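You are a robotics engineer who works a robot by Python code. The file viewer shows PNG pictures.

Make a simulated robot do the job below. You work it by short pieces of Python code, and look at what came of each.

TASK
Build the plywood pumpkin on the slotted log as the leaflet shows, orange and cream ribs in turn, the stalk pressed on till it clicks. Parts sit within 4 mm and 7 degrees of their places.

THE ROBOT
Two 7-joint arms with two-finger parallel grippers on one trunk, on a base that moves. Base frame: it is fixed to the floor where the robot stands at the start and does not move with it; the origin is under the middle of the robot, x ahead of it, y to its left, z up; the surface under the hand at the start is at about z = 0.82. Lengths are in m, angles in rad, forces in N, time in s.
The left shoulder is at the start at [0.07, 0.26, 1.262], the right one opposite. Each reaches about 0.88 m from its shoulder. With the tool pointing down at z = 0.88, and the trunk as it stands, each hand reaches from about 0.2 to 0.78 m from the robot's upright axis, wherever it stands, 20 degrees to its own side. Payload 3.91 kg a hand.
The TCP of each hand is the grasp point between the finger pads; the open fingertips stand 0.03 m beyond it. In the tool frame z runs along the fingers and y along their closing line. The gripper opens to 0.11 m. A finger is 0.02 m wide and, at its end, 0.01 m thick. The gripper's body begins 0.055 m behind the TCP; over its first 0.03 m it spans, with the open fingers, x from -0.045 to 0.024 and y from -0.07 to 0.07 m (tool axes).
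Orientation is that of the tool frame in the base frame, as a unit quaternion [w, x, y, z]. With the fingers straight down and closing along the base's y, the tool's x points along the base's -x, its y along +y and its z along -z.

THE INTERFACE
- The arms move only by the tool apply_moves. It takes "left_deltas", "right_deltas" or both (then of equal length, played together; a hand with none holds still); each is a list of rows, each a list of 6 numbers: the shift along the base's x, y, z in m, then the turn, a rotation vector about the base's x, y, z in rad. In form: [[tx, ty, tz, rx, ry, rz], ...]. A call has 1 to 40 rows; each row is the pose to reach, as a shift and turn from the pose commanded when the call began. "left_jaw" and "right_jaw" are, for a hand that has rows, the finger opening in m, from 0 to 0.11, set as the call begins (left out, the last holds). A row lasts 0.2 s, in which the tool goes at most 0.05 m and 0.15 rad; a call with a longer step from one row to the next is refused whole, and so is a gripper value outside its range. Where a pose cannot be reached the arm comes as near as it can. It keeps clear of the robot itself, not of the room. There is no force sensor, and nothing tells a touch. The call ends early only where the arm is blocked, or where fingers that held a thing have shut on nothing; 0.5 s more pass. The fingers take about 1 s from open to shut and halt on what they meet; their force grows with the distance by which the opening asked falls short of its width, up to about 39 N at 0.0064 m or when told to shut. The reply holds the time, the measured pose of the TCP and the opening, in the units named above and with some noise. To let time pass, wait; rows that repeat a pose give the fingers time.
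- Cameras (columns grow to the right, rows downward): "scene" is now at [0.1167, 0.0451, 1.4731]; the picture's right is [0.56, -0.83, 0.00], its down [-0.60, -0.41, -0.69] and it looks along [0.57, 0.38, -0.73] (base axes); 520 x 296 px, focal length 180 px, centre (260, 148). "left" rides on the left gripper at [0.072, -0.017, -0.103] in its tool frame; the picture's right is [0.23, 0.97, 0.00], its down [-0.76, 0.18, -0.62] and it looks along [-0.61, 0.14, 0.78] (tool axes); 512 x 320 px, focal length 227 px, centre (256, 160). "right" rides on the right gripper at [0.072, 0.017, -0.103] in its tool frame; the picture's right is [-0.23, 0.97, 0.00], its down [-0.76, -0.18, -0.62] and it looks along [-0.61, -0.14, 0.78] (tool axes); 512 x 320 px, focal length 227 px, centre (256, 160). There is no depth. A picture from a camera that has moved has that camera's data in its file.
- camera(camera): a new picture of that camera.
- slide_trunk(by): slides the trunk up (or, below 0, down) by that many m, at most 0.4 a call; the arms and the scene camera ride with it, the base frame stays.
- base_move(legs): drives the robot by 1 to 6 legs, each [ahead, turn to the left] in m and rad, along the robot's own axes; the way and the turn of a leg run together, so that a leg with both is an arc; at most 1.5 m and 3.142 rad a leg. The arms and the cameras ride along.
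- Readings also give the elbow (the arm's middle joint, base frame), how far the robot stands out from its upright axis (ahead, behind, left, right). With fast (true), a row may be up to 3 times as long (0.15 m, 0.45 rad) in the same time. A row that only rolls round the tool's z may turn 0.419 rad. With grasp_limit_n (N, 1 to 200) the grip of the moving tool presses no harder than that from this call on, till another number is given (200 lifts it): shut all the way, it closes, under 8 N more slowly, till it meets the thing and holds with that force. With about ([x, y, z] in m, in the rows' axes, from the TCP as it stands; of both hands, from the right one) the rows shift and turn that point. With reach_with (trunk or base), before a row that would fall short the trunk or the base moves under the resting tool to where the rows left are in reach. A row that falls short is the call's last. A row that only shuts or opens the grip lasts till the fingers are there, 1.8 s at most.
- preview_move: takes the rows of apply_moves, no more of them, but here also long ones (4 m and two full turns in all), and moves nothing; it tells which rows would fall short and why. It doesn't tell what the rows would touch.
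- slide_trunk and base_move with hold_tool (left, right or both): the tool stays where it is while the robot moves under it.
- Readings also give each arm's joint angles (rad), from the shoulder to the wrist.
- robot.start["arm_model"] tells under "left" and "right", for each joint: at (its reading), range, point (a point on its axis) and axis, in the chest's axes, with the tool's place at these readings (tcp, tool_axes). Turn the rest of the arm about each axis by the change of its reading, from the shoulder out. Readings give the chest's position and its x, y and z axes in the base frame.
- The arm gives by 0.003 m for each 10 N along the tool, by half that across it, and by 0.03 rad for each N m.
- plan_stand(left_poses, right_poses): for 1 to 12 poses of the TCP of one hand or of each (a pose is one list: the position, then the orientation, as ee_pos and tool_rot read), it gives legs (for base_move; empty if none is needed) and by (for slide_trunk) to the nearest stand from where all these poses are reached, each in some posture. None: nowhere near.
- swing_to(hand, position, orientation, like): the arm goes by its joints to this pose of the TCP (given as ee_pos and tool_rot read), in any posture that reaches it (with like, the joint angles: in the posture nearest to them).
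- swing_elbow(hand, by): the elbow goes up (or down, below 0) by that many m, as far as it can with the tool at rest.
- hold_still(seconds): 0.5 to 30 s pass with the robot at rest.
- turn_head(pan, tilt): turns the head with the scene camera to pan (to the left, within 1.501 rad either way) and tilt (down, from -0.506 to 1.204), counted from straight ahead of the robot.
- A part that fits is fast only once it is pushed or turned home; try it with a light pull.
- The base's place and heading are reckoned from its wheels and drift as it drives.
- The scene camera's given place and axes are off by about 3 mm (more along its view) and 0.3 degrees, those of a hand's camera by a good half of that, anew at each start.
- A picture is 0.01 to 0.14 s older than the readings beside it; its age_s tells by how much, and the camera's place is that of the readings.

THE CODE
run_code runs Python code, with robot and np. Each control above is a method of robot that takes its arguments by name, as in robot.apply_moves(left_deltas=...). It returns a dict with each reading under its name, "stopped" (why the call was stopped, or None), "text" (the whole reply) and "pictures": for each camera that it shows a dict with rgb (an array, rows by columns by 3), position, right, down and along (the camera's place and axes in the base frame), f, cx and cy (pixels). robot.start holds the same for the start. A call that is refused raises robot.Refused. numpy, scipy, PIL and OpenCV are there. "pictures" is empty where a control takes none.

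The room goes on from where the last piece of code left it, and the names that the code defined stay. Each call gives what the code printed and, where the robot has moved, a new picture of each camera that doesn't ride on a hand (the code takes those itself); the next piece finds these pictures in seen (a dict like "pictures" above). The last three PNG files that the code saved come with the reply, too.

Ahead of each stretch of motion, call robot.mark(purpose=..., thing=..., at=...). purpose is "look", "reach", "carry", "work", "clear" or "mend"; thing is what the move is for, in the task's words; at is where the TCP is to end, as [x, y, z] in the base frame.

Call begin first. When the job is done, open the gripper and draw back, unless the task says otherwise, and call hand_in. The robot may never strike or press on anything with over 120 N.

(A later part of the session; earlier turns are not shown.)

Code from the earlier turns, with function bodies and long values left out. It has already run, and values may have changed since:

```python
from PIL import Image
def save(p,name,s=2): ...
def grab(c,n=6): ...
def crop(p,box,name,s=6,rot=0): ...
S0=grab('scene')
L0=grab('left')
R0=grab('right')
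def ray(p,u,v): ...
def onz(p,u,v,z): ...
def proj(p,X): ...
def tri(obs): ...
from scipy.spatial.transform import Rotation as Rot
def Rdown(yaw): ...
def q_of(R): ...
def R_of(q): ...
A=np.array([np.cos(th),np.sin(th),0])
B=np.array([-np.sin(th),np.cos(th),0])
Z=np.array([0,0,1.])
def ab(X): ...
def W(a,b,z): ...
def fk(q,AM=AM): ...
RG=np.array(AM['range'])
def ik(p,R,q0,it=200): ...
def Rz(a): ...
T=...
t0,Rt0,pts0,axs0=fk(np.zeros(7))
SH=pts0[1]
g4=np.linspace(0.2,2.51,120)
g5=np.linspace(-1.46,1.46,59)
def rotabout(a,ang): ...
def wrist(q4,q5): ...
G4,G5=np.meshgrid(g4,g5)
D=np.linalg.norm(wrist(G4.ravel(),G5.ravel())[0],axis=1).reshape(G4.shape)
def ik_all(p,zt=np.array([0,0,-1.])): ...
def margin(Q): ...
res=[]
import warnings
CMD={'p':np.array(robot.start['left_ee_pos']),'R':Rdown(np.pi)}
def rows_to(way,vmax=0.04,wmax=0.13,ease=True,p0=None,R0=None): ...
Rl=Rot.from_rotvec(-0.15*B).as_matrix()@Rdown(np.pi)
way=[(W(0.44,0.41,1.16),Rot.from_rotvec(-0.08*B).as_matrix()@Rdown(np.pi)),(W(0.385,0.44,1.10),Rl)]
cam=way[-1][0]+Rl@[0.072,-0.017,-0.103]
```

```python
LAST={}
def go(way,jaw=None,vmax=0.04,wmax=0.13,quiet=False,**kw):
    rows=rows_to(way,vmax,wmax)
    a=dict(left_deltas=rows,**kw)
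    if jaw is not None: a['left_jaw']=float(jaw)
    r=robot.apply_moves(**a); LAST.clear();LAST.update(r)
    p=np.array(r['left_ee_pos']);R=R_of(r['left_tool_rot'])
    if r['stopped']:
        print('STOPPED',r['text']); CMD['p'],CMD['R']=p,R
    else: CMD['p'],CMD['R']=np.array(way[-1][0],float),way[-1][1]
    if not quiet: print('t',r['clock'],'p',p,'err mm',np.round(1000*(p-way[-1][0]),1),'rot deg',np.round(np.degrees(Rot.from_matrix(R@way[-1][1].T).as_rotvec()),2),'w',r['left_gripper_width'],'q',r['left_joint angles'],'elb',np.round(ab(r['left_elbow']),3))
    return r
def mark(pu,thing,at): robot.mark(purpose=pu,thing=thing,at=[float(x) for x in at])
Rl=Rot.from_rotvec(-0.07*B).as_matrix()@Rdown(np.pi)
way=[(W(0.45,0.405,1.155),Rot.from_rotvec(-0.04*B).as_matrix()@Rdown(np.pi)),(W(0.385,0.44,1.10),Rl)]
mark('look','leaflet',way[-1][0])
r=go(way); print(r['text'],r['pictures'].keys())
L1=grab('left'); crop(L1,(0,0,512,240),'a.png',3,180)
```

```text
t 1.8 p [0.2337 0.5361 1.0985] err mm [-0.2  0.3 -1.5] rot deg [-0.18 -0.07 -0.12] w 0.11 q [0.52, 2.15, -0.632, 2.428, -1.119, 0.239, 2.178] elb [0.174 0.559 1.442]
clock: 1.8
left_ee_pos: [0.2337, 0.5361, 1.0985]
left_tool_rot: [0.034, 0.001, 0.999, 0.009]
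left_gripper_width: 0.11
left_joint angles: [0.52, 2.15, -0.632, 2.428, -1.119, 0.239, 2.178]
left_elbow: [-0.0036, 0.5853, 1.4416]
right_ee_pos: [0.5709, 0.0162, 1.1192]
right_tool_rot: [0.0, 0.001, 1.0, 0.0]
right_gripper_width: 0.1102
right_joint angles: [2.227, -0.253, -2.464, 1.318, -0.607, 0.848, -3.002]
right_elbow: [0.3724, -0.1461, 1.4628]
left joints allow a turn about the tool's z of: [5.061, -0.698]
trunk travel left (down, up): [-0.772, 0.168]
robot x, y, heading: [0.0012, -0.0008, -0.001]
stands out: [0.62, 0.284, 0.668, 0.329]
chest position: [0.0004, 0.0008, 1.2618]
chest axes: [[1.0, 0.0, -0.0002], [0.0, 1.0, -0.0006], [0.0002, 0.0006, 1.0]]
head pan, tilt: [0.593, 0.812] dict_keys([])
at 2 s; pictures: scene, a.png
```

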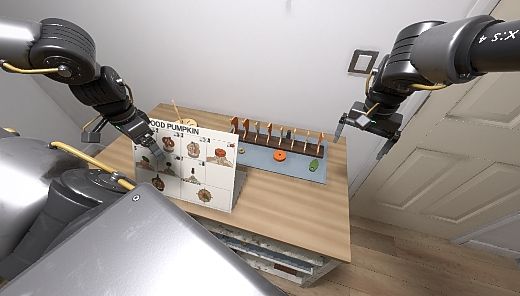

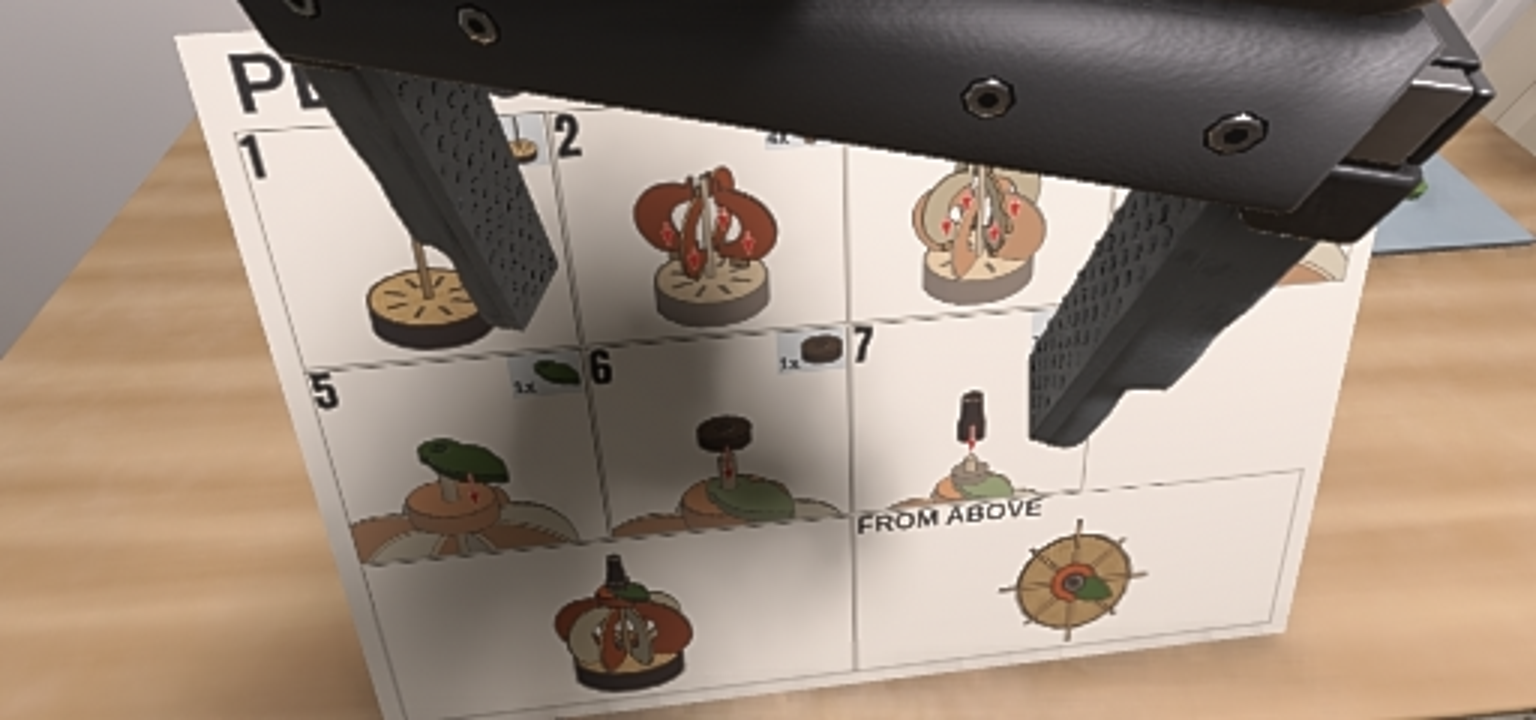

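```python
import cv2
L1=grab('left',12);S1=grab('scene')
def ux(x,y): return (512-x/3,240-y/3)
TL,e=tri([(S0,129.7,114.5),(L1,*ux(174,36))]);print(ab(TL),e)
BR,e=tri([(S0,120+110.8,100+113.5),(L1,*ux(1284,632))]);print(ab(BR),e)
TR=np.array([0.4342,0.3405,1.0832])
def rect(p,O,ex,ey,xr,yr,res,interp=cv2.INTER_CUBIC):
    xs=np.arange(xr[0],xr[1],res)+res/2;ys=np.arange(yr[1],yr[0],-res)-res/2
    X=O+xs[None,:,None]*ex+ys[:,None,None]*ey
    uv=proj(p,X).astype(np.float32)-0.5
    return cv2.remap(p['rgb'],uv[...,0],uv[...,1],interp)
ex=(TR-TL)/np.linalg.norm(TR-TL);ey=TR-BR;ey-=ex*(ey@ex);ey/=np.linalg.norm(ey)
Image.fromarray(rect(L1,TL,ex,ey,(0,0.48),(-0.32,0),0.0003)).save('a.png')
Image.fromarray(np.hstack([rect(L1,TL,ex,ey,(0.07,0.18),(-0.31,-0.2),0.00014),rect(L1,TL,ex,ey,(0.29,0.40),(-0.31,-0.2),0.00014)])).save('b.png')
LOG=np.array([0.501,0.7985,0.86])
Image.fromarray(rect(L0,LOG,-B,A,(-0.09,0.09),(-0.09,0.09),0.0002)).save('c.png')
```

```text
[0.5113 0.618  1.0803] [array([-0.3, -0.3]), array([-1.3, -0.9])]
[0.3654 0.1904 0.8249] [array([0., 0.]), array([0. , 0.1])]
at 2 s; pictures: a.png, b.png, c.png
```

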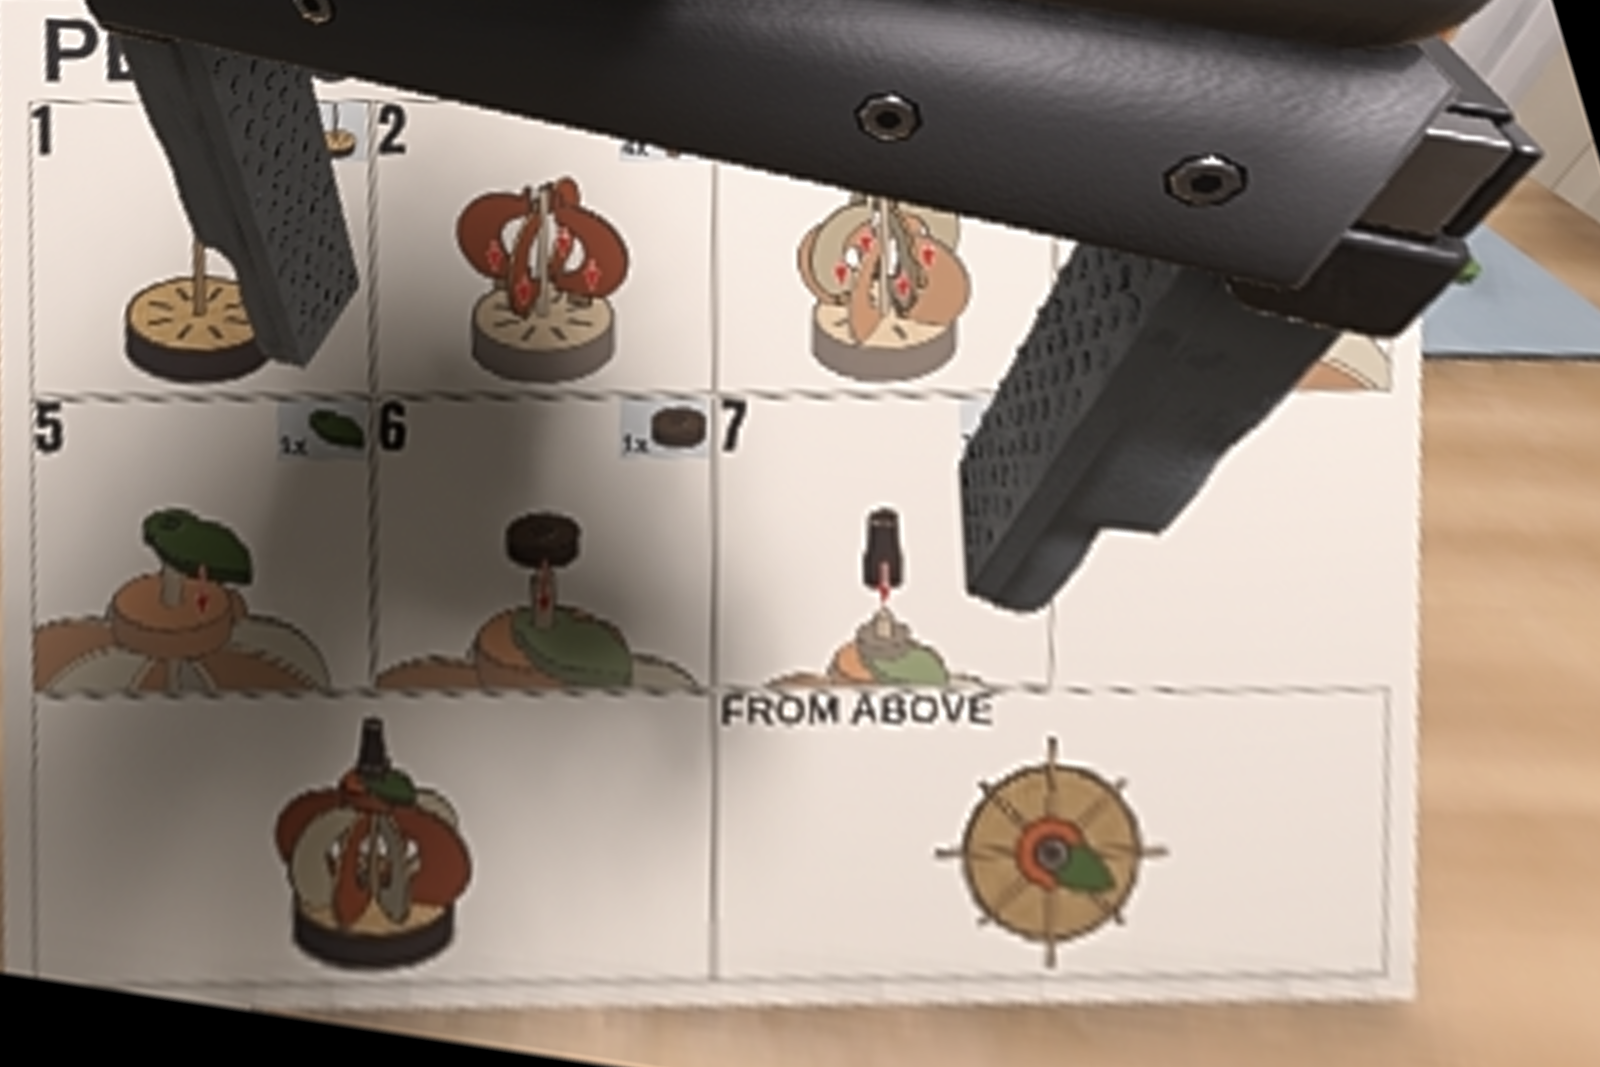

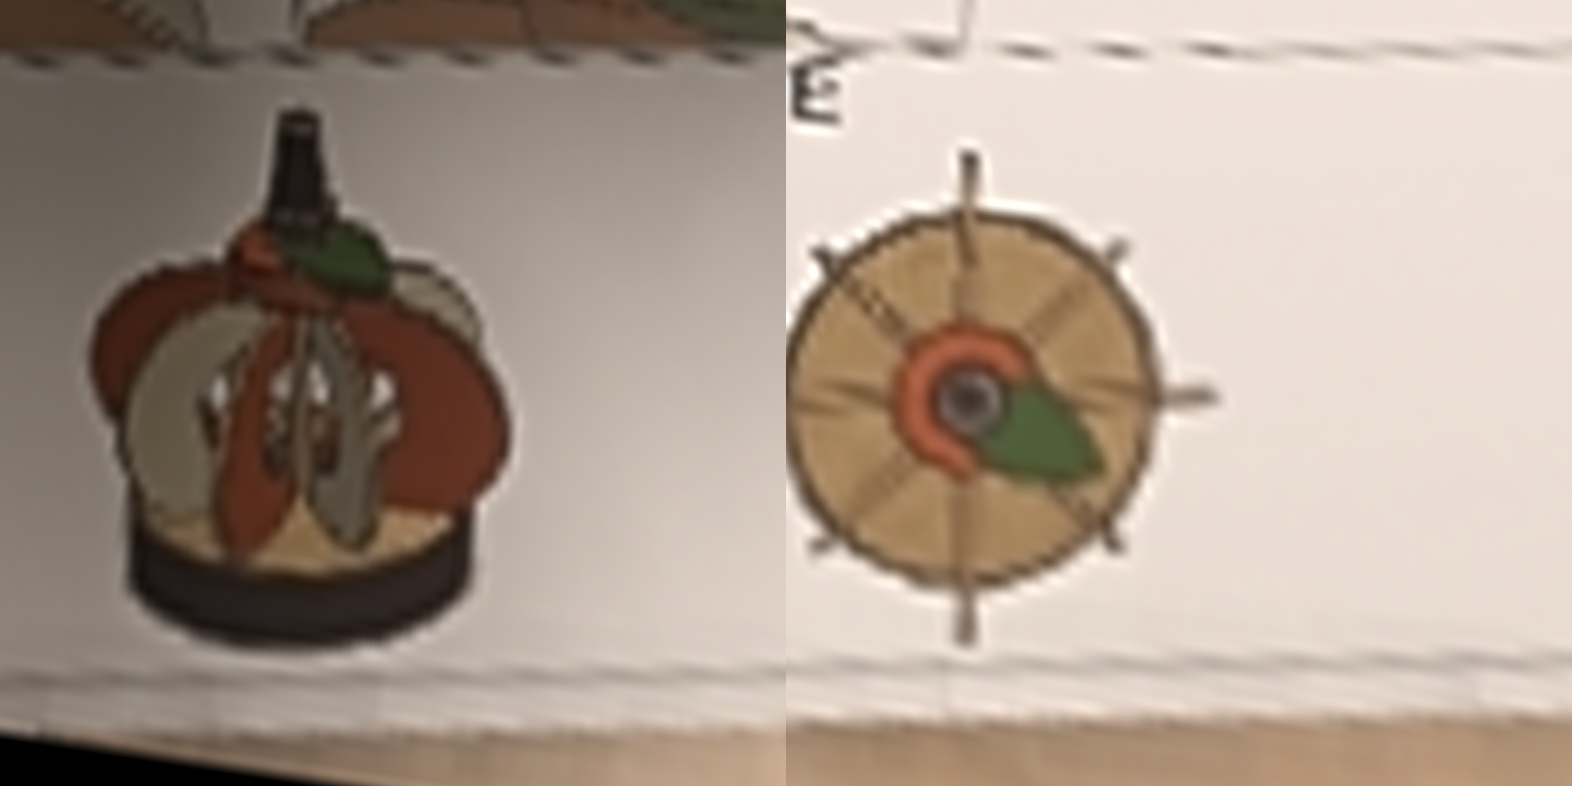

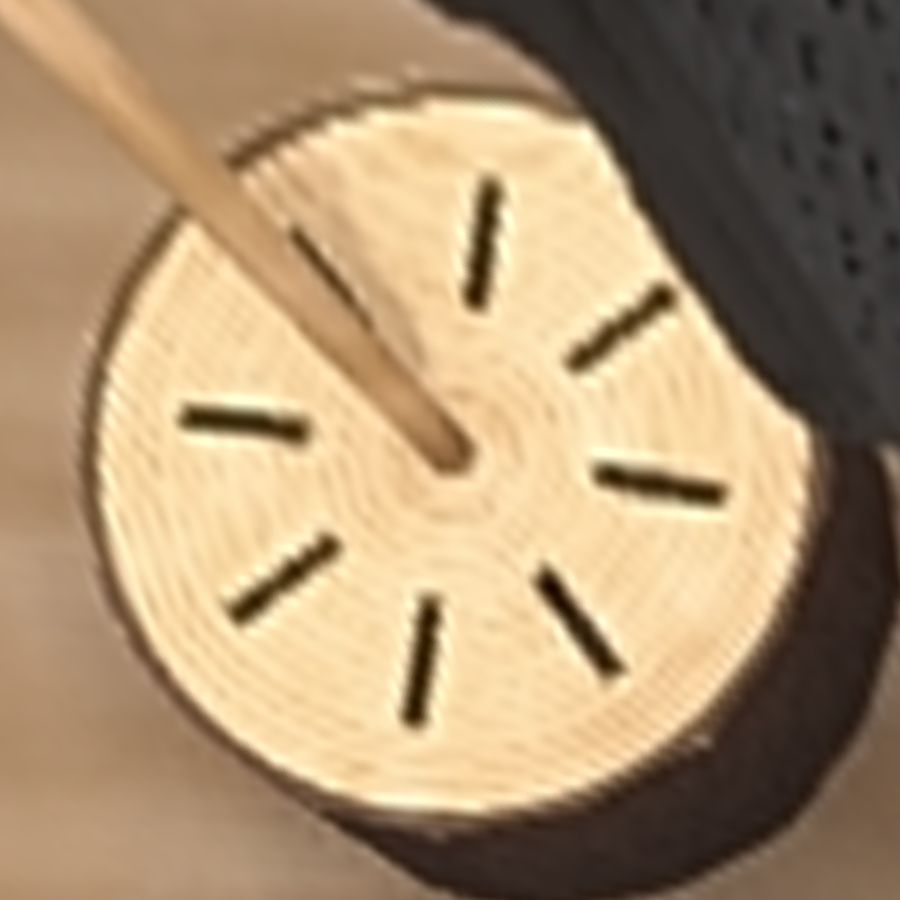

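```python
p=W(0.41,0.44,1.18)
mark('clear','leaflet',p)
go([(p,Rdown(np.pi))])
mark('look','floor beside the table',p)
r=robot.turn_head(pan=1.37,tilt=0.8); print(r['stopped'])
save(grab('scene',2),'a.png',2)
```

```text
t 2.8 p [0.2566 0.5423 1.1788] err mm [-1.2 -1.1 -1.2] rot deg [ 0.11  0.11 -0.11] w 0.11 q [0.361, 2.267, -0.349, 2.255, -1.199, 0.545, 2.107] elb [0.181 0.525 1.491]
None
at 4 s; pictures: scene, a.png
```

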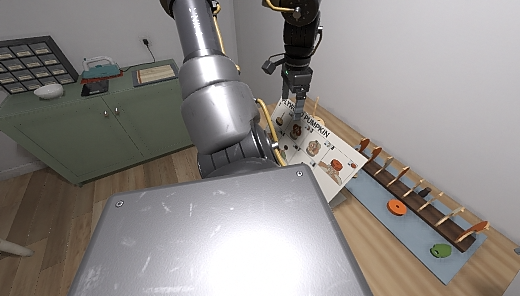

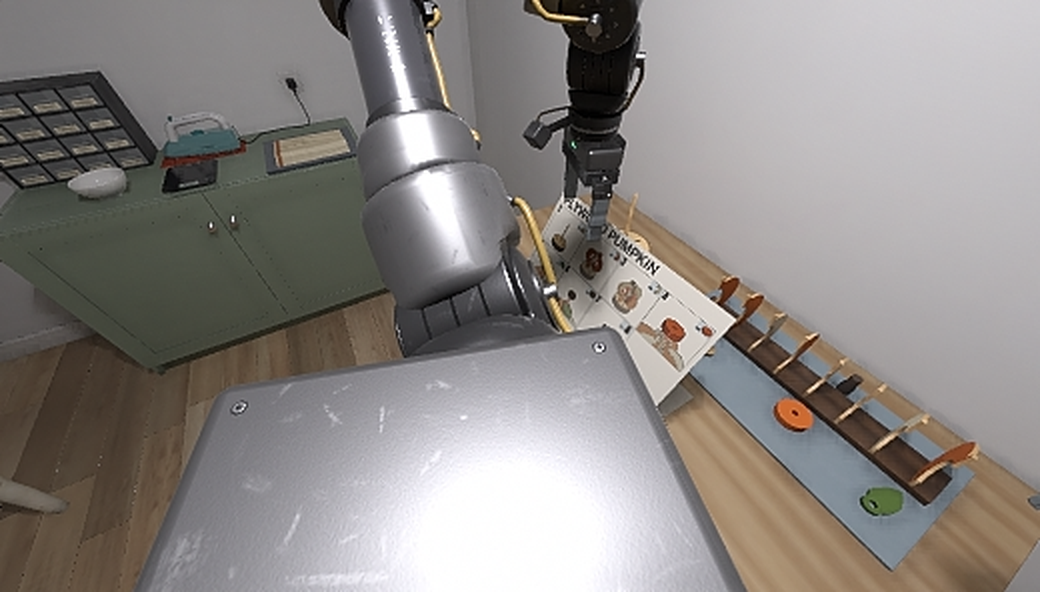

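```python
S2=grab('scene')
pe=np.array([-0.053,0.193,0])+Rz(-0.70)@CMD['p']
mark('reach','orange rib',pe)
r=robot.base_move(legs=[[0,-1.30],[-0.20,0],[0,0.60]]); print(r['text'])
LAST.clear();LAST.update(r)
CMD['p']=np.array(r['left_ee_pos']);CMD['R']=R_of(r['left_tool_rot'])
L2=grab('left');save(L2,'a.png',3)
```

```text
clock: 11.3
left_ee_pos: [0.4858, 0.4463, 1.1778]
left_tool_rot: [0.0, 0.341, 0.94, 0.001]
left_gripper_width: 0.11
left_joint angles: [0.361, 2.264, -0.349, 2.255, -1.199, 0.543, 2.108]
left_elbow: [0.3117, 0.6136, 1.4888]
right_ee_pos: [0.3901, -0.1588, 1.1195]
right_tool_rot: [-0.001, 0.341, 0.94, 0.0]
right_gripper_width: 0.1102
right_joint angles: [2.227, -0.255, -2.464, 1.318, -0.606, 0.85, -3.002]
right_elbow: [0.1339, -0.156, 1.465]
trunk travel left (down, up): [-0.772, 0.168]
robot x, y, heading: [-0.0594, 0.194, -0.696]
stands out: [0.62, 0.284, 0.639, 0.329]
chest position: [-0.0596, 0.196, 1.2614]
chest axes: [[0.7677, -0.6408, 0.0003], [0.6408, 0.7677, -0.0006], [0.0002, 0.0007, 1.0]]
head pan, tilt: [1.37, 0.799]
at 11 s; pictures: scene, a.png
```

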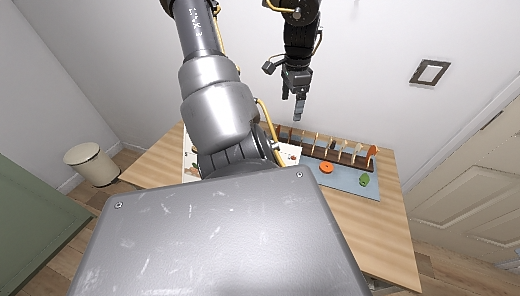

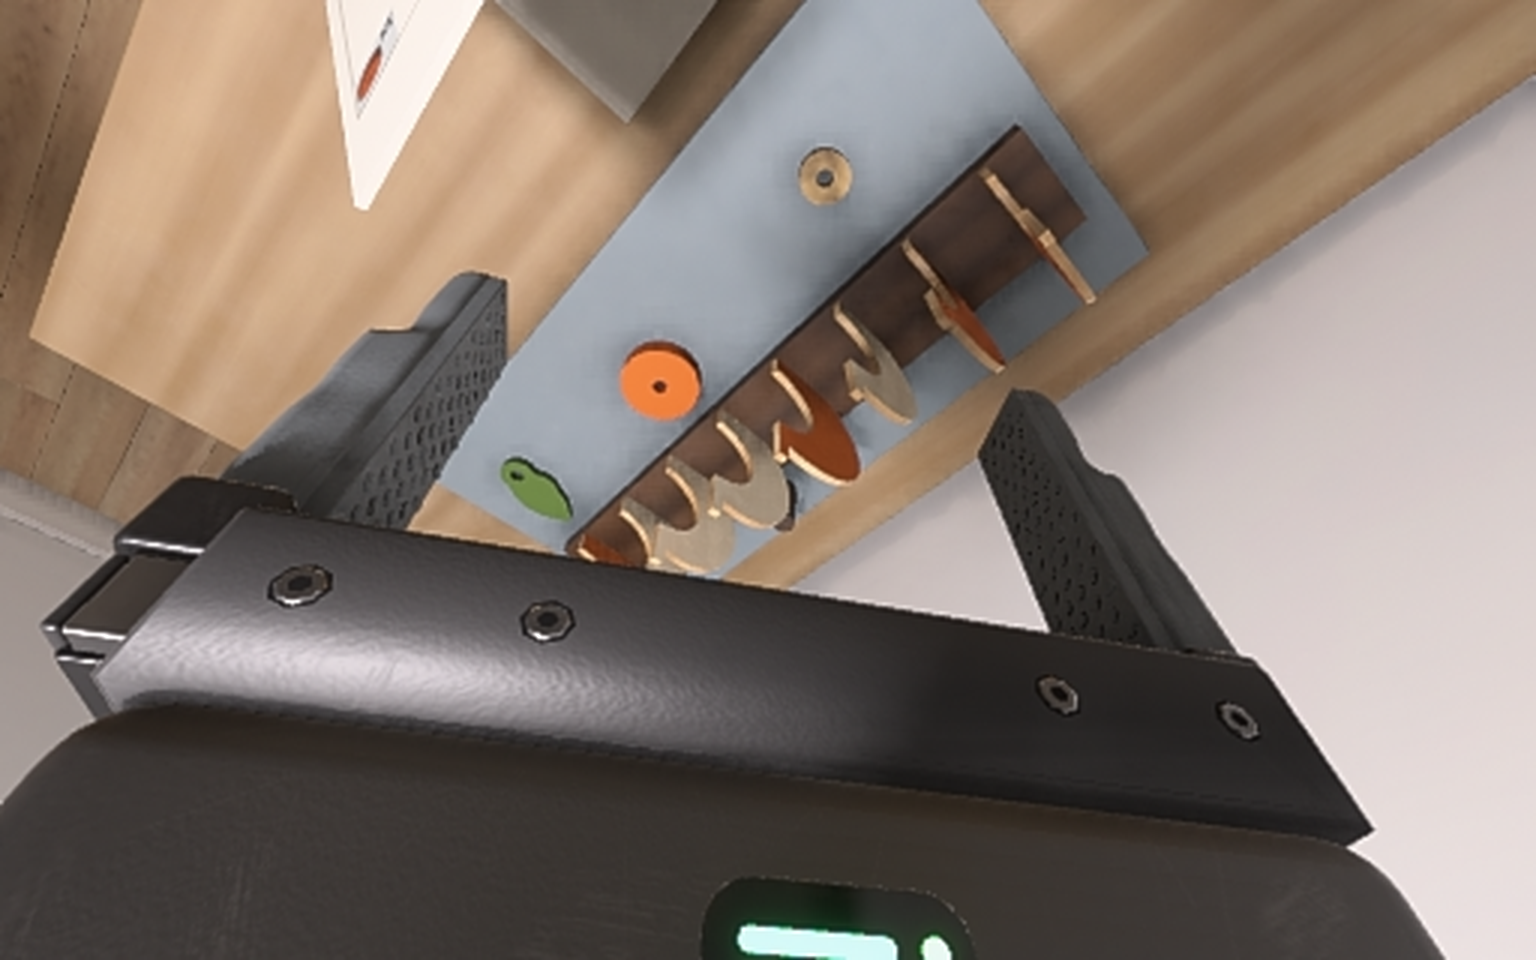

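```python
L2=grab('left',12);S3=grab('scene')
print('washer',ab(onz(L2,825/3,177/3,0.837)),'cap',ab(onz(L2,659/3,386/3,0.853)),'leaf',ab(onz(L2,516/3,475/3,0.837)))
for u,v in [(987,172),(907,243),(838,308),(776,364),(721,414),(671,459),(625,501)]: print(ab(onz(L2,u/3,v/3,0.85)),ab(onz(L2,u/3,v/3,0.86)))
print('rack corner',ab(onz(L2,1018/3,130/3,0.845)),ab(onz(L2,1087/3,216/3,0.845)))
print('L0 feet',[ab(onz(L0,u/3,v/3,0.86)) for u,v in [(759,415),(680,419),(601,424),(527,429)]])
crop(L2,(180,30,380,200),'a.png',7)
ims=[rect(L2,W(0,0.09,0),A,Z,(0.70,0.86),(0.81,1.0),0.0003),rect(L2,W(0,0.03,0),A,Z,(0.70,0.86),(0.81,1.0),0.0003),rect(R0,W(0,0.026,0),A,Z,(0.70,0.86),(0.81,1.0),0.0003)]
Image.fromarray(np.hstack(ims)).save('b.png')
```

```text
washer [0.6518 0.2769 0.837 ] cap [0.671  0.0979 0.853 ] leaf [ 0.6475 -0.0612  0.837 ]
[0.7142 0.3494 0.85  ] [0.7103 0.349  0.86  ]
[0.7149 0.2895 0.85  ] [0.7109 0.2905 0.86  ]
[0.7175 0.2294 0.85  ] [0.7135 0.2318 0.86  ]
[0.7188 0.1699 0.85  ] [0.7148 0.1737 0.86  ]
[0.7203 0.1109 0.85  ] [0.7162 0.116  0.86  ]
[0.7215 0.0517 0.85  ] [0.7174 0.0582 0.86  ]
[ 0.7231 -0.0089  0.85  ] [ 0.719 -0.001  0.86 ]
rack corner [0.7092 0.3753 0.845 ] [0.7824 0.3801 0.845 ]
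L0 feet [array([0.7268, 0.3321, 0.86  ]), array([0.7259, 0.2728, 0.86  ]), array([0.7258, 0.2127, 0.86  ]), array([0.726 , 0.1558, 0.86  ])]
at 11 s; pictures: a.png, b.png
```

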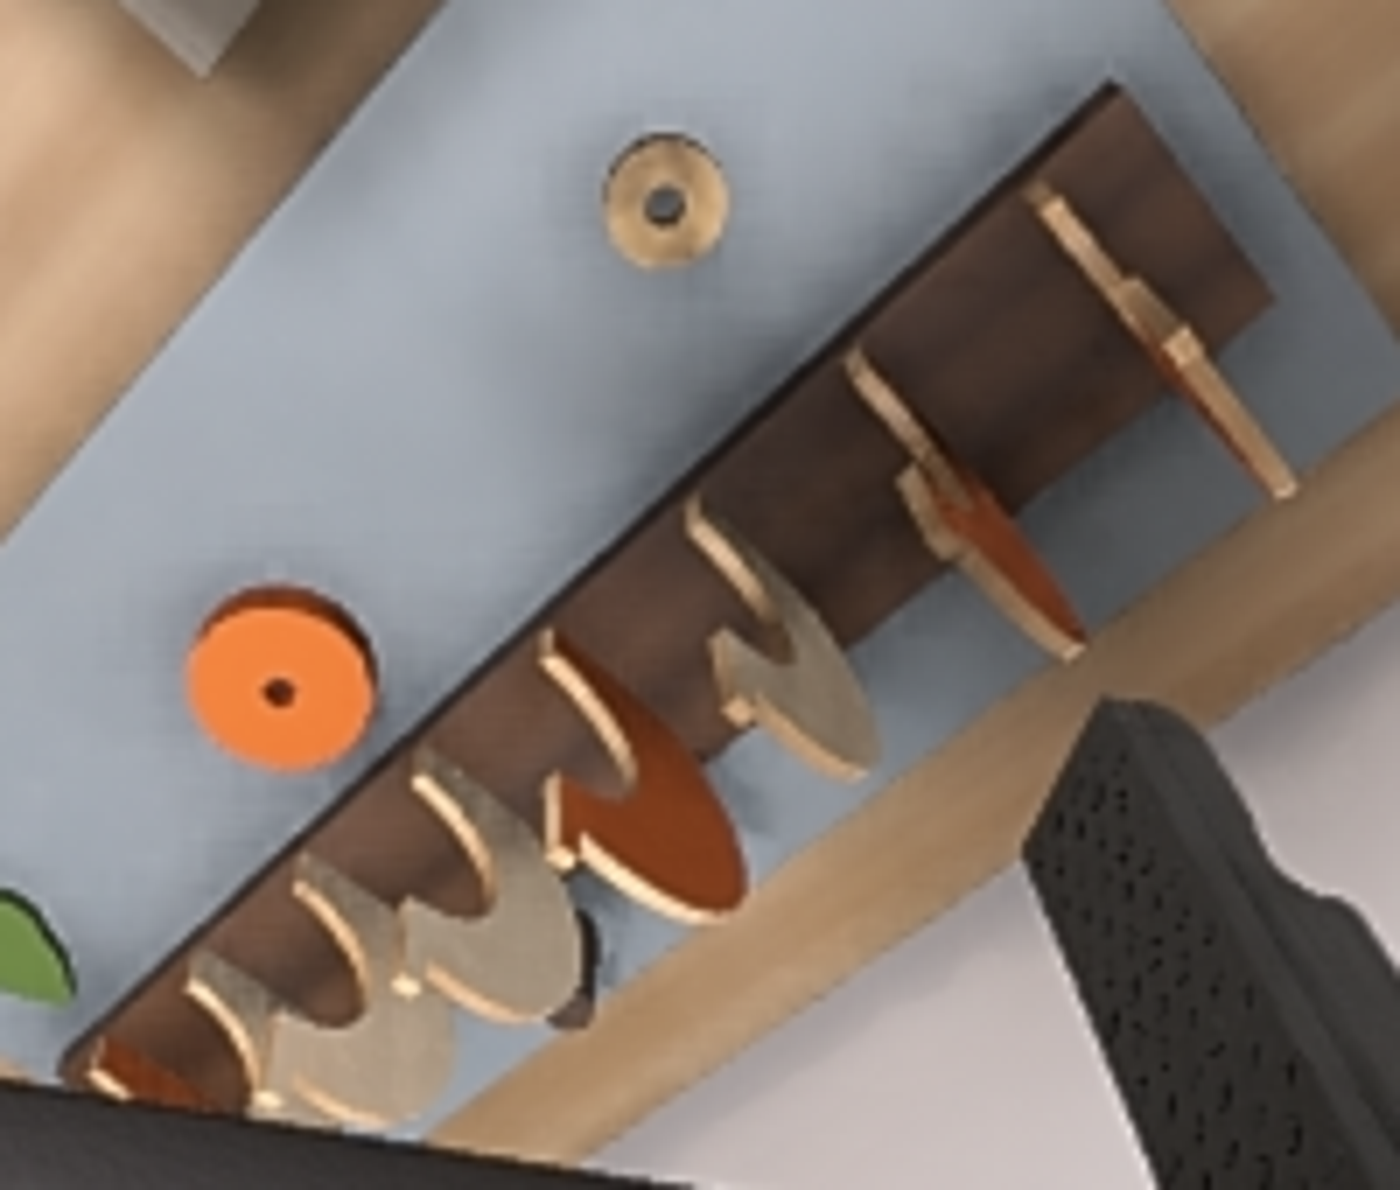

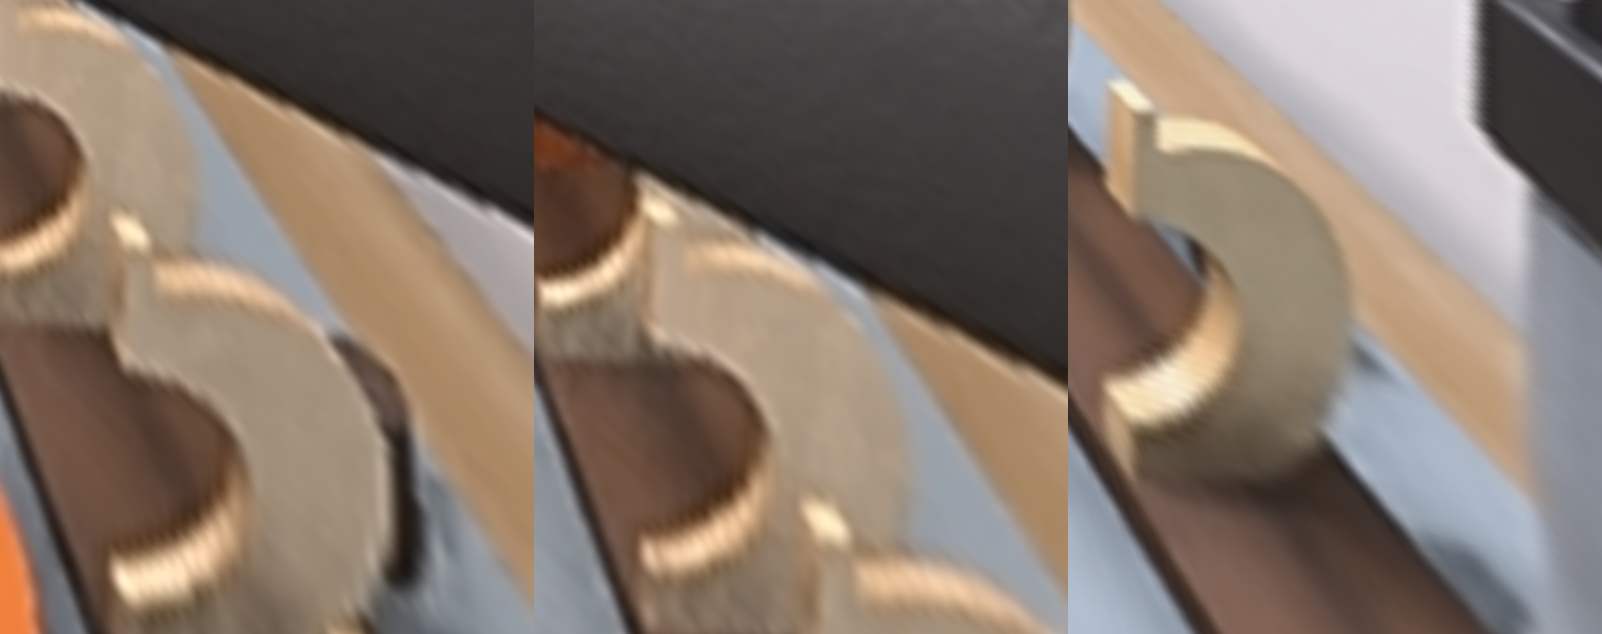

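```python
feet=np.array([onz(L2,u/3,v/3,0.853) for u,v in [(987,172),(907,243),(838,308),(776,364),(721,414),(671,459),(625,501)]])
d=np.linalg.svd(feet-feet.mean(0))[2][0]; d*=np.sign(d[1]); print(np.degrees(np.arctan2(-d[0],d[1])))
A0,B0=A.copy(),B.copy()
th=np.arctan2(-d[0],d[1]);A=np.array([np.cos(th),np.sin(th),0]);B=np.array([-np.sin(th),np.cos(th),0])
print([ab(f) for f in feet])
Image.fromarray(np.hstack([rect(L2,W(0,ab(feet[3])[1]+0.002,0),A,Z,(0.70,0.86),(0.81,1.0),0.00025),rect(L2,W(0,ab(feet[4])[1]+0.002,0),A,Z,(0.70,0.86),(0.81,1.0),0.00025)])).save('b.png')
f=ab(feet[0]); ph=W(f[0]+0.045,f[1],1.02)
print(robot.preview_move(left_deltas=rows_to([(ph,Rdown(th+np.pi))]))['text'])
C=np.array(LAST['chest position']);Rc=np.array(LAST['chest axes']).T
def postures(p,R):
    Q=ik_all(Rc.T@(p-C),Rc.T@R[:,2]); Q=Q[margin(Q)>0.04]; out=[]
    for q in Q:
        t,Rt,pts,_=fk(np.r_[q,0]); M=Rt.T@Rc.T@R; q7=-np.arctan2(M[1,0],M[0,0])
        out.append(np.r_[q,q7,ab(C+Rc@pts[3])])
    return np.array(out)
for b in (f[1],f[1]-0.18,f[1]-0.42,0.62): print(b);print(np.round(postures(W(f[0]+0.045,b,0.95),Rdown(th+np.pi))[::4],2))
```

```text
19.06975469692711
[array([0.7218, 0.3309, 0.853 ]), array([0.7209, 0.2714, 0.853 ]), array([0.722 , 0.2117, 0.853 ]), array([0.7218, 0.1526, 0.853 ]), array([0.7217, 0.0939, 0.853 ]), array([0.7214, 0.0352, 0.853 ]), array([ 0.7215, -0.025 ,  0.853 ])]
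every row is in reach
0.33089539328293754
[[ 2.83  1.16  2.52  1.61 -0.6   0.36  2.75  0.6   0.41  1.38]
 [ 2.7   1.08  2.48  1.62 -0.4   0.39  2.85  0.61  0.38  1.4 ]
 [ 2.58  1.    2.42  1.63 -0.2   0.41  2.94  0.61  0.35  1.41]
 [ 2.46  0.93  2.36  1.64  0.    0.42  3.04  0.61  0.32  1.41]
 [ 2.35  0.86  2.29  1.63  0.2   0.41  3.13  0.62  0.28  1.41]
 [ 2.23  0.8   2.22  1.62  0.4   0.39 -3.05  0.62  0.25  1.4 ]
 [ 2.11  0.75  2.14  1.61  0.6   0.36 -2.96  0.62  0.22  1.38]
 [ 1.99  0.7   2.06  1.59  0.81  0.3  -2.87  0.62  0.2   1.36]
 [ 1.85  0.66  1.96  1.55  1.01  0.23 -2.78  0.63  0.18  1.33]
 [ 1.71  0.62  1.86  1.52  1.21  0.14 -2.69  0.62  0.16  1.29]
 [ 1.56  0.6   1.74  1.47  1.41  0.01 -2.61  0.62  0.15  1.25]
 [ 0.7   1.69 -1.02  1.5  -1.26  0.11  2.46  0.59  0.47  1.28]
 [ 0.15  1.77 -0.67  1.55 -1.06  0.21  2.55  0.6   0.46  1.32]
 [-0.1   1.87 -0.6   1.58 -0.86  0.29  2.64  0.6   0.44  1.35]
 [-0.27  1.96 -0.61  1.6  -0.65  0.35  2.73  0.6   0.41  1.38]
 [-0.41  2.04 -0.65  1.62 -0.45  0.38  2.82  0.61  0.39  1.39]
 [-0.53  2.12 -0.71  1.63 -0.25  0.41  2.92  0.61  0.35  1.41]
 [-0.65  2.2  -0.77  1.64 -0.05  0.42  3.01  0.61  0.32  1.41]
 [-0.76  2.26 -0.83  1.64  0.15  0.41  3.11  0.62  0.29  1.41]
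 [-0.88  2.33 -0.9   1.63  0.35  0.4  -3.08  0.62  0.26  1.4 ]
 [-1.    2.38 -0.98  1.61  0.55  0.37 -2.98  0.62  0.23  1.39]]
0.15089539328293755
[[ 1.55  1.28 -1.71  1.39 -1.41  0.02  2.71  0.64  0.34  1.25]
 [ 1.92  1.24 -2.28  1.44 -1.21  0.16  2.79  0.64  0.34  1.29]
 [ 2.07  0.52  2.48  1.56  0.4   0.43 -2.69  0.59  0.13  1.39]
 [ 1.99  0.45  2.35  1.55  0.6   0.39 -2.59  0.59  0.11  1.38]
 [ 1.9   0.39  2.22  1.52  0.81  0.34 -2.49  0.58  0.08  1.35]
 [ 1.8   0.34  2.07  1.49  1.01  0.26 -2.39  0.57  0.06  1.33]
 [ 1.69  0.3   1.91  1.44  1.21  0.16 -2.29  0.57  0.05  1.29]
 [ 1.56  0.27  1.73  1.39  1.41  0.02 -2.21  0.56  0.04  1.25]
 [-0.98  2.02  0.4   1.5  -0.96  0.28  2.91  0.64  0.32  1.33]
 [-0.91  2.11  0.15  1.53 -0.76  0.36  3.01  0.63  0.29  1.36]
 [-0.88  2.21 -0.03  1.55 -0.55  0.41  3.11  0.63  0.27  1.38]
 [-0.89  2.31 -0.18  1.57 -0.35  0.44 -3.07  0.62  0.24  1.39]
 [-0.92  2.4  -0.32  1.58 -0.15  0.45 -2.97  0.61  0.21  1.4 ]
 [-0.97  2.49 -0.45  1.58  0.05  0.46 -2.87  0.61  0.18  1.4 ]]
-0.08910460671706244
[[ 1.55  0.45 -2.08  0.34 -1.36  0.48  2.55  0.57  0.05  1.24]
 [ 1.64  0.52 -2.3   0.65 -1.16  0.58  2.82  0.59  0.08  1.27]
 [ 1.72  0.52 -2.52  0.79 -0.96  0.68  3.02  0.59  0.08  1.29]
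 [ 1.7   0.26  2.41  0.79  0.96  0.68 -1.75  0.55  0.03  1.29]
 [ 1.64  0.26  2.25  0.65  1.16  0.58 -1.55  0.56  0.03  1.27]
 [ 1.55  0.34  2.1   0.34  1.36  0.48 -1.28  0.57  0.06  1.24]
 [ 1.07  0.38  0.53  0.6  -1.21 -1.89  1.64  0.56  0.09  1.12]
 [ 1.01  0.33  0.56  0.76 -1.01 -1.94  1.44  0.55  0.08  1.1 ]
 [ 0.97  0.3   0.52  0.86 -0.81 -1.95  1.26  0.54  0.08  1.08]
 [ 0.94  0.3   0.46  0.93 -0.6  -1.94  1.09  0.53  0.08  1.07]
 [ 0.91  0.3   0.4   0.98 -0.4  -1.94  0.94  0.53  0.08  1.06]
 [ 0.89  0.3   0.32  1.   -0.2  -1.94  0.78  0.52  0.09  1.06]
 [ 0.89  0.31  0.24  1.01  0.   -1.93  0.63  0.52  0.09  1.06]
 [ 0.89  0.32  0.16  1.    0.2  -1.94  0.48  0.53  0.09  1.06]
 [ 0.9   0.34  0.08  0.97  0.4  -1.94  0.33  0.53  0.09  1.06]
 [ 0.92  0.35 -0.    0.93  0.6  -1.94  0.18  0.53  0.09  1.07]
 [ 0.96  0.35 -0.08  0.86  0.81 -1.94  0.01  0.54  0.08  1.08]
 [ 1.01  0.35 -0.15  0.76  1.01 -1.94 -0.17  0.54  0.07  1.1 ]
 [ 1.08  0.32 -0.16  0.6   1.21 -1.88 -0.38  0.54  0.05  1.12]]
0.62
[[ 2.92  1.3   1.42  1.07  0.5   0.72  2.9   0.59  0.46  1.33]
 [ 2.73  1.33  1.45  1.02  0.7   0.67  3.05  0.6   0.45  1.32]
 [ 2.5   1.35  1.51  0.96  0.91  0.61 -3.07  0.6   0.45  1.3 ]
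 [ 2.2   1.38  1.61  0.86  1.11  0.5  -2.9   0.61  0.45  1.28]
 [ 1.76  1.41  1.8   0.73  1.31  0.33 -2.71  0.61  0.45  1.26]
 [ 1.54  1.84 -1.88  0.68 -1.36  0.26  1.47  0.55  0.53  1.25]
 [ 1.24  1.85 -1.85  0.83 -1.16  0.47  1.66  0.55  0.54  1.28]
 [ 0.99  1.87 -1.82  0.94 -0.96  0.58  1.84  0.55  0.53  1.3 ]
 [ 0.79  1.88 -1.8   1.01 -0.76  0.66  2.    0.55  0.53  1.32]
 [ 0.61  1.88 -1.78  1.06 -0.55  0.71  2.15  0.55  0.52  1.33]
 [ 0.45  1.88 -1.77  1.09 -0.35  0.74  2.29  0.56  0.51  1.34]
 [ 0.29  1.88 -1.76  1.11 -0.15  0.75  2.44  0.57  0.5   1.34]
 [ 0.14  1.87 -1.76  1.11  0.05  0.76  2.58  0.57  0.48  1.34]
 [-0.02  1.86 -1.75  1.1   0.25  0.75  2.72  0.58  0.47  1.34]
 [-0.18  1.84 -1.73  1.08  0.45  0.72  2.87  0.59  0.46  1.33]
 [-0.36  1.82 -1.7   1.04  0.65  0.69  3.01  0.6   0.46  1.32]
 [-0.58  1.8  -1.65  0.97  0.86  0.63 -3.11  0.6   0.45  1.31]
 [-0.86  1.77 -1.56  0.89  1.06  0.53 -2.95  0.61  0.45  1.29]]
at 11 s; pictures: scene, b.png
```

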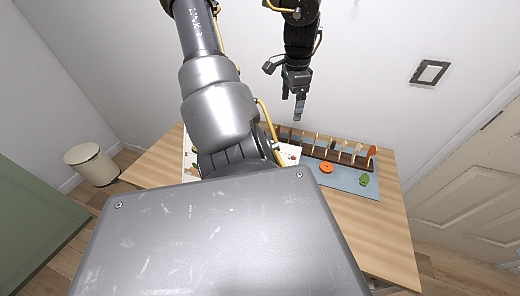

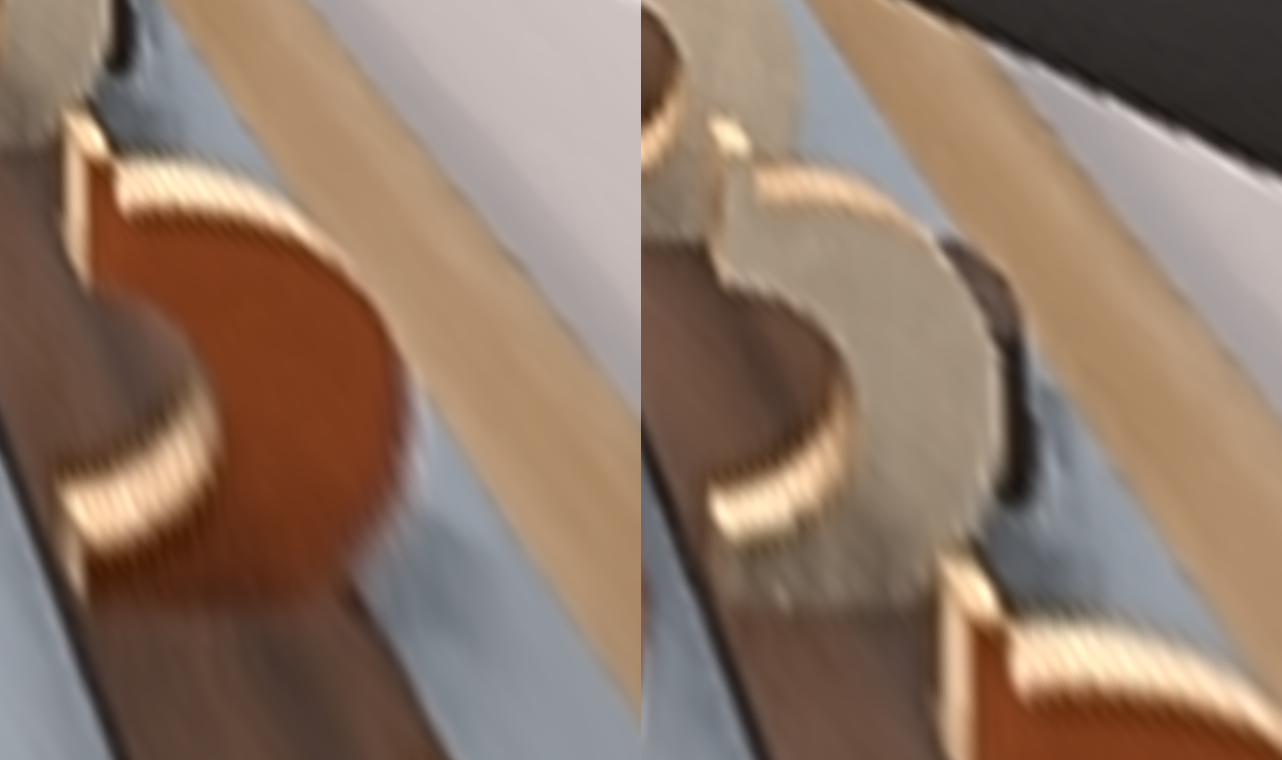

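```python
Rin=Rdown(th+np.pi)
ph=W(0.7225+0.038,0.331,1.01)
mark('reach','orange rib',W(0.7605,0.331,0.945))
go([(W(0.70,0.31,1.11),Rdown(th+np.pi-0.3)),(ph,Rin)],jaw=0.035)
L3=grab('left',12);save(L3,'a.png',3);print(LAST['text'])
```

```text
t 13.7 p [0.6098 0.5626 1.0072] err mm [-0.8  1.3 -2.8] rot deg [-0.04  0.23 -0.07] w 0.0348 q [0.265, 1.868, -0.691, 1.611, -1.148, 0.272, 2.557] elb [0.582 0.466 1.356]
clock: 13.7
left_ee_pos: [0.6098, 0.5626, 1.0072]
left_tool_rot: [-0.002, -0.165, 0.986, 0.0]
left_gripper_width: 0.0348
left_joint angles: [0.265, 1.868, -0.691, 1.611, -1.148, 0.272, 2.557]
left_elbow: [0.3973, 0.6306, 1.3558]
right_ee_pos: [0.3908, -0.1607, 1.1183]
right_tool_rot: [0.0, 0.341, 0.94, 0.0]
right_gripper_width: 0.1102
right_joint angles: [2.227, -0.255, -2.464, 1.318, -0.606, 0.85, -3.002]
right_elbow: [0.1339, -0.156, 1.465]
left joints allow a turn about the tool's z of: [6.109, -0.524]
trunk travel left (down, up): [-0.772, 0.168]
robot x, y, heading: [-0.0594, 0.194, -0.696]
stands out: [0.62, 0.284, 0.761, 0.33]
chest position: [-0.0595, 0.1949, 1.262]
chest axes: [[0.7676, -0.6409, 0.0001], [0.6409, 0.7676, 0.0002], [-0.0003, -0.0001, 1.0]]
head pan, tilt: [1.37, 0.799]
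at 14 s; pictures: scene, a.png
```

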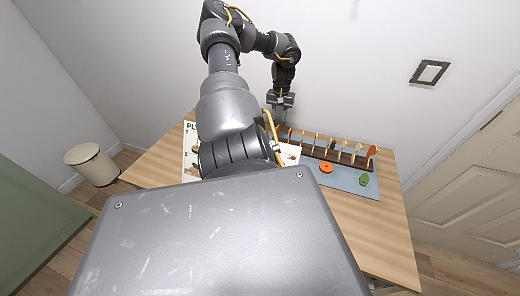

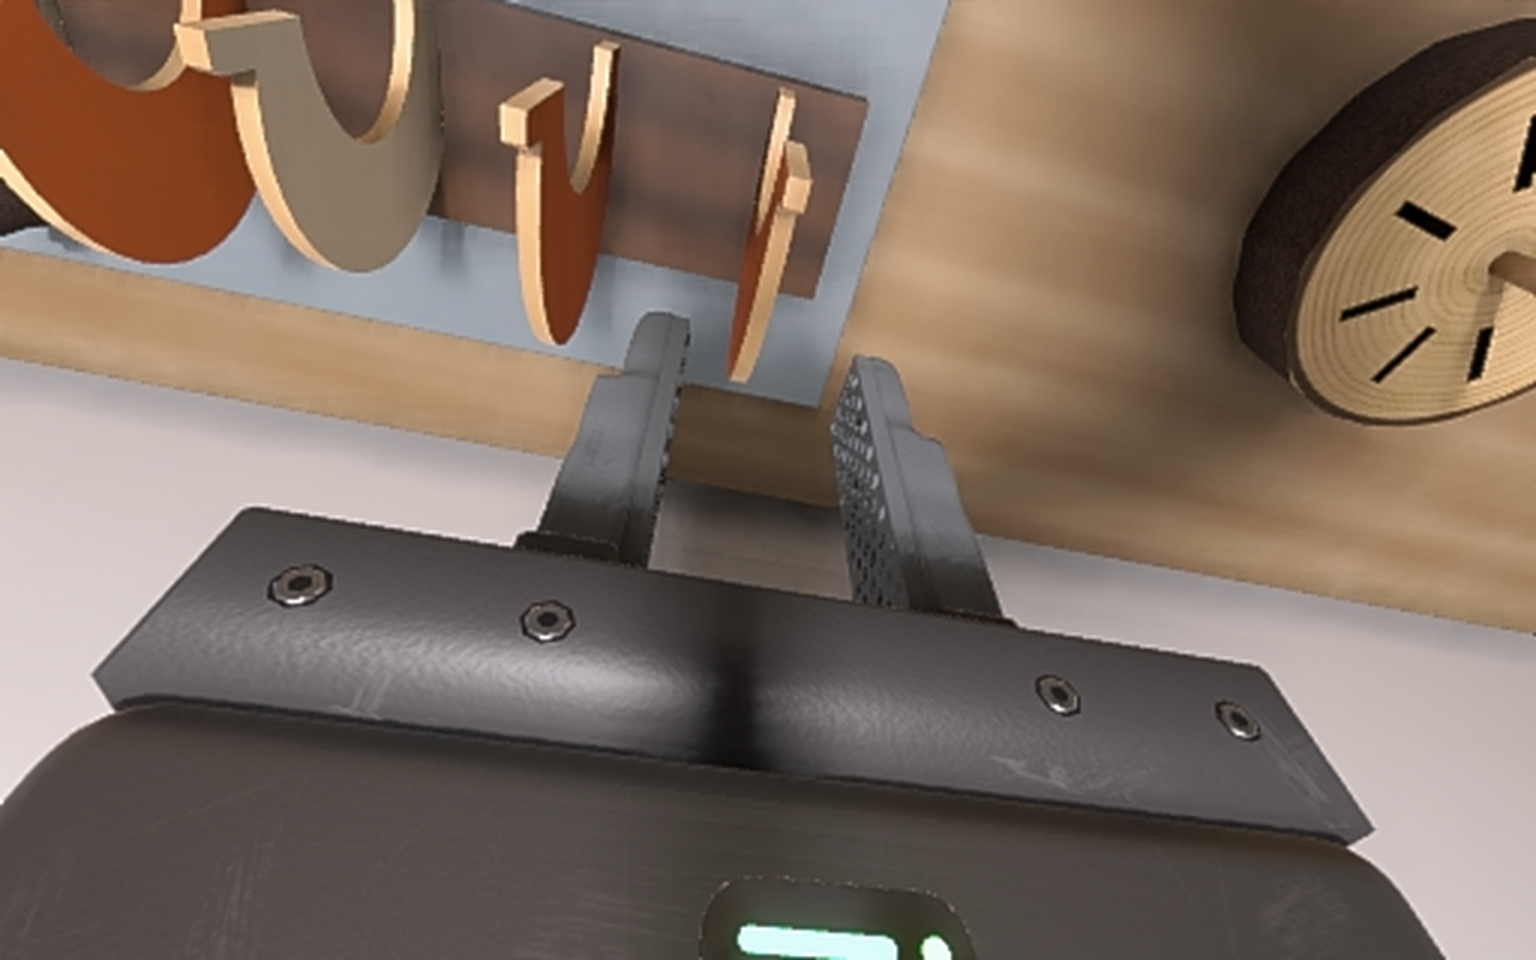

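```python
for i in range(5):
    r=robot.camera(camera='left');p=r['pictures']['left'];print(r.get('clock'),r.get('left_ee_pos'),r.get('left_tool_rot'),p['position'],p['right'],p['along'],p['age_s'])
print(r['text'])
print(np.abs(p['rgb'].astype(float)-L3['rgb']).mean())
def gridcrop(p,box,name,s=8,pts=None,lines=None,gain=1.0):
    from PIL import ImageDraw
    im=Image.fromarray(np.clip(p['rgb']*gain,0,255).astype(np.uint8)).crop(box); im=im.resize((im.width*s,im.height*s),Image.BICUBIC);d=ImageDraw.Draw(im)
    f=lambda uv:((uv[0]-box[0])*s,(uv[1]-box[1])*s)
    for uv in (pts if pts is not None else []):
        x,y=f(uv);d.line([x-5,y,x+5,y],fill=(0,255,0));d.line([x,y-5,x,y+5],fill=(0,255,0))
    for L in (lines or []): d.line([f(uv) for uv in L],fill=(0,255,255))
    if name: im.save(name)
    return im
gridcrop(L3,(150,0,310,140),'a.png',9)
gridcrop(L3,(400,0,512,150),'b.png',8)
gridcrop(L2,(290,45,380,135),'c.png',12)
```

```text
None None None [0.5463 0.5237 1.111 ] [-0.5328  0.8462  0.0011] [ 0.5248  0.3314 -0.7841] 0.04
None None None [0.5463 0.5237 1.111 ] [-0.5328  0.8462  0.0011] [ 0.5248  0.3314 -0.7841] 0.04
None None None [0.5463 0.5237 1.111 ] [-0.5328  0.8462  0.0011] [ 0.5248  0.3314 -0.7841] 0.04
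None None None [0.5463 0.5237 1.111 ] [-0.5328  0.8462  0.0011] [ 0.5248  0.3314 -0.7841] 0.04
None None None [0.5463 0.5237 1.111 ] [-0.5328  0.8462  0.0011] [ 0.5248  0.3314 -0.7841] 0.04
taken
1.0547200520833333
at 14 s; pictures: a.png, b.png, c.png
```

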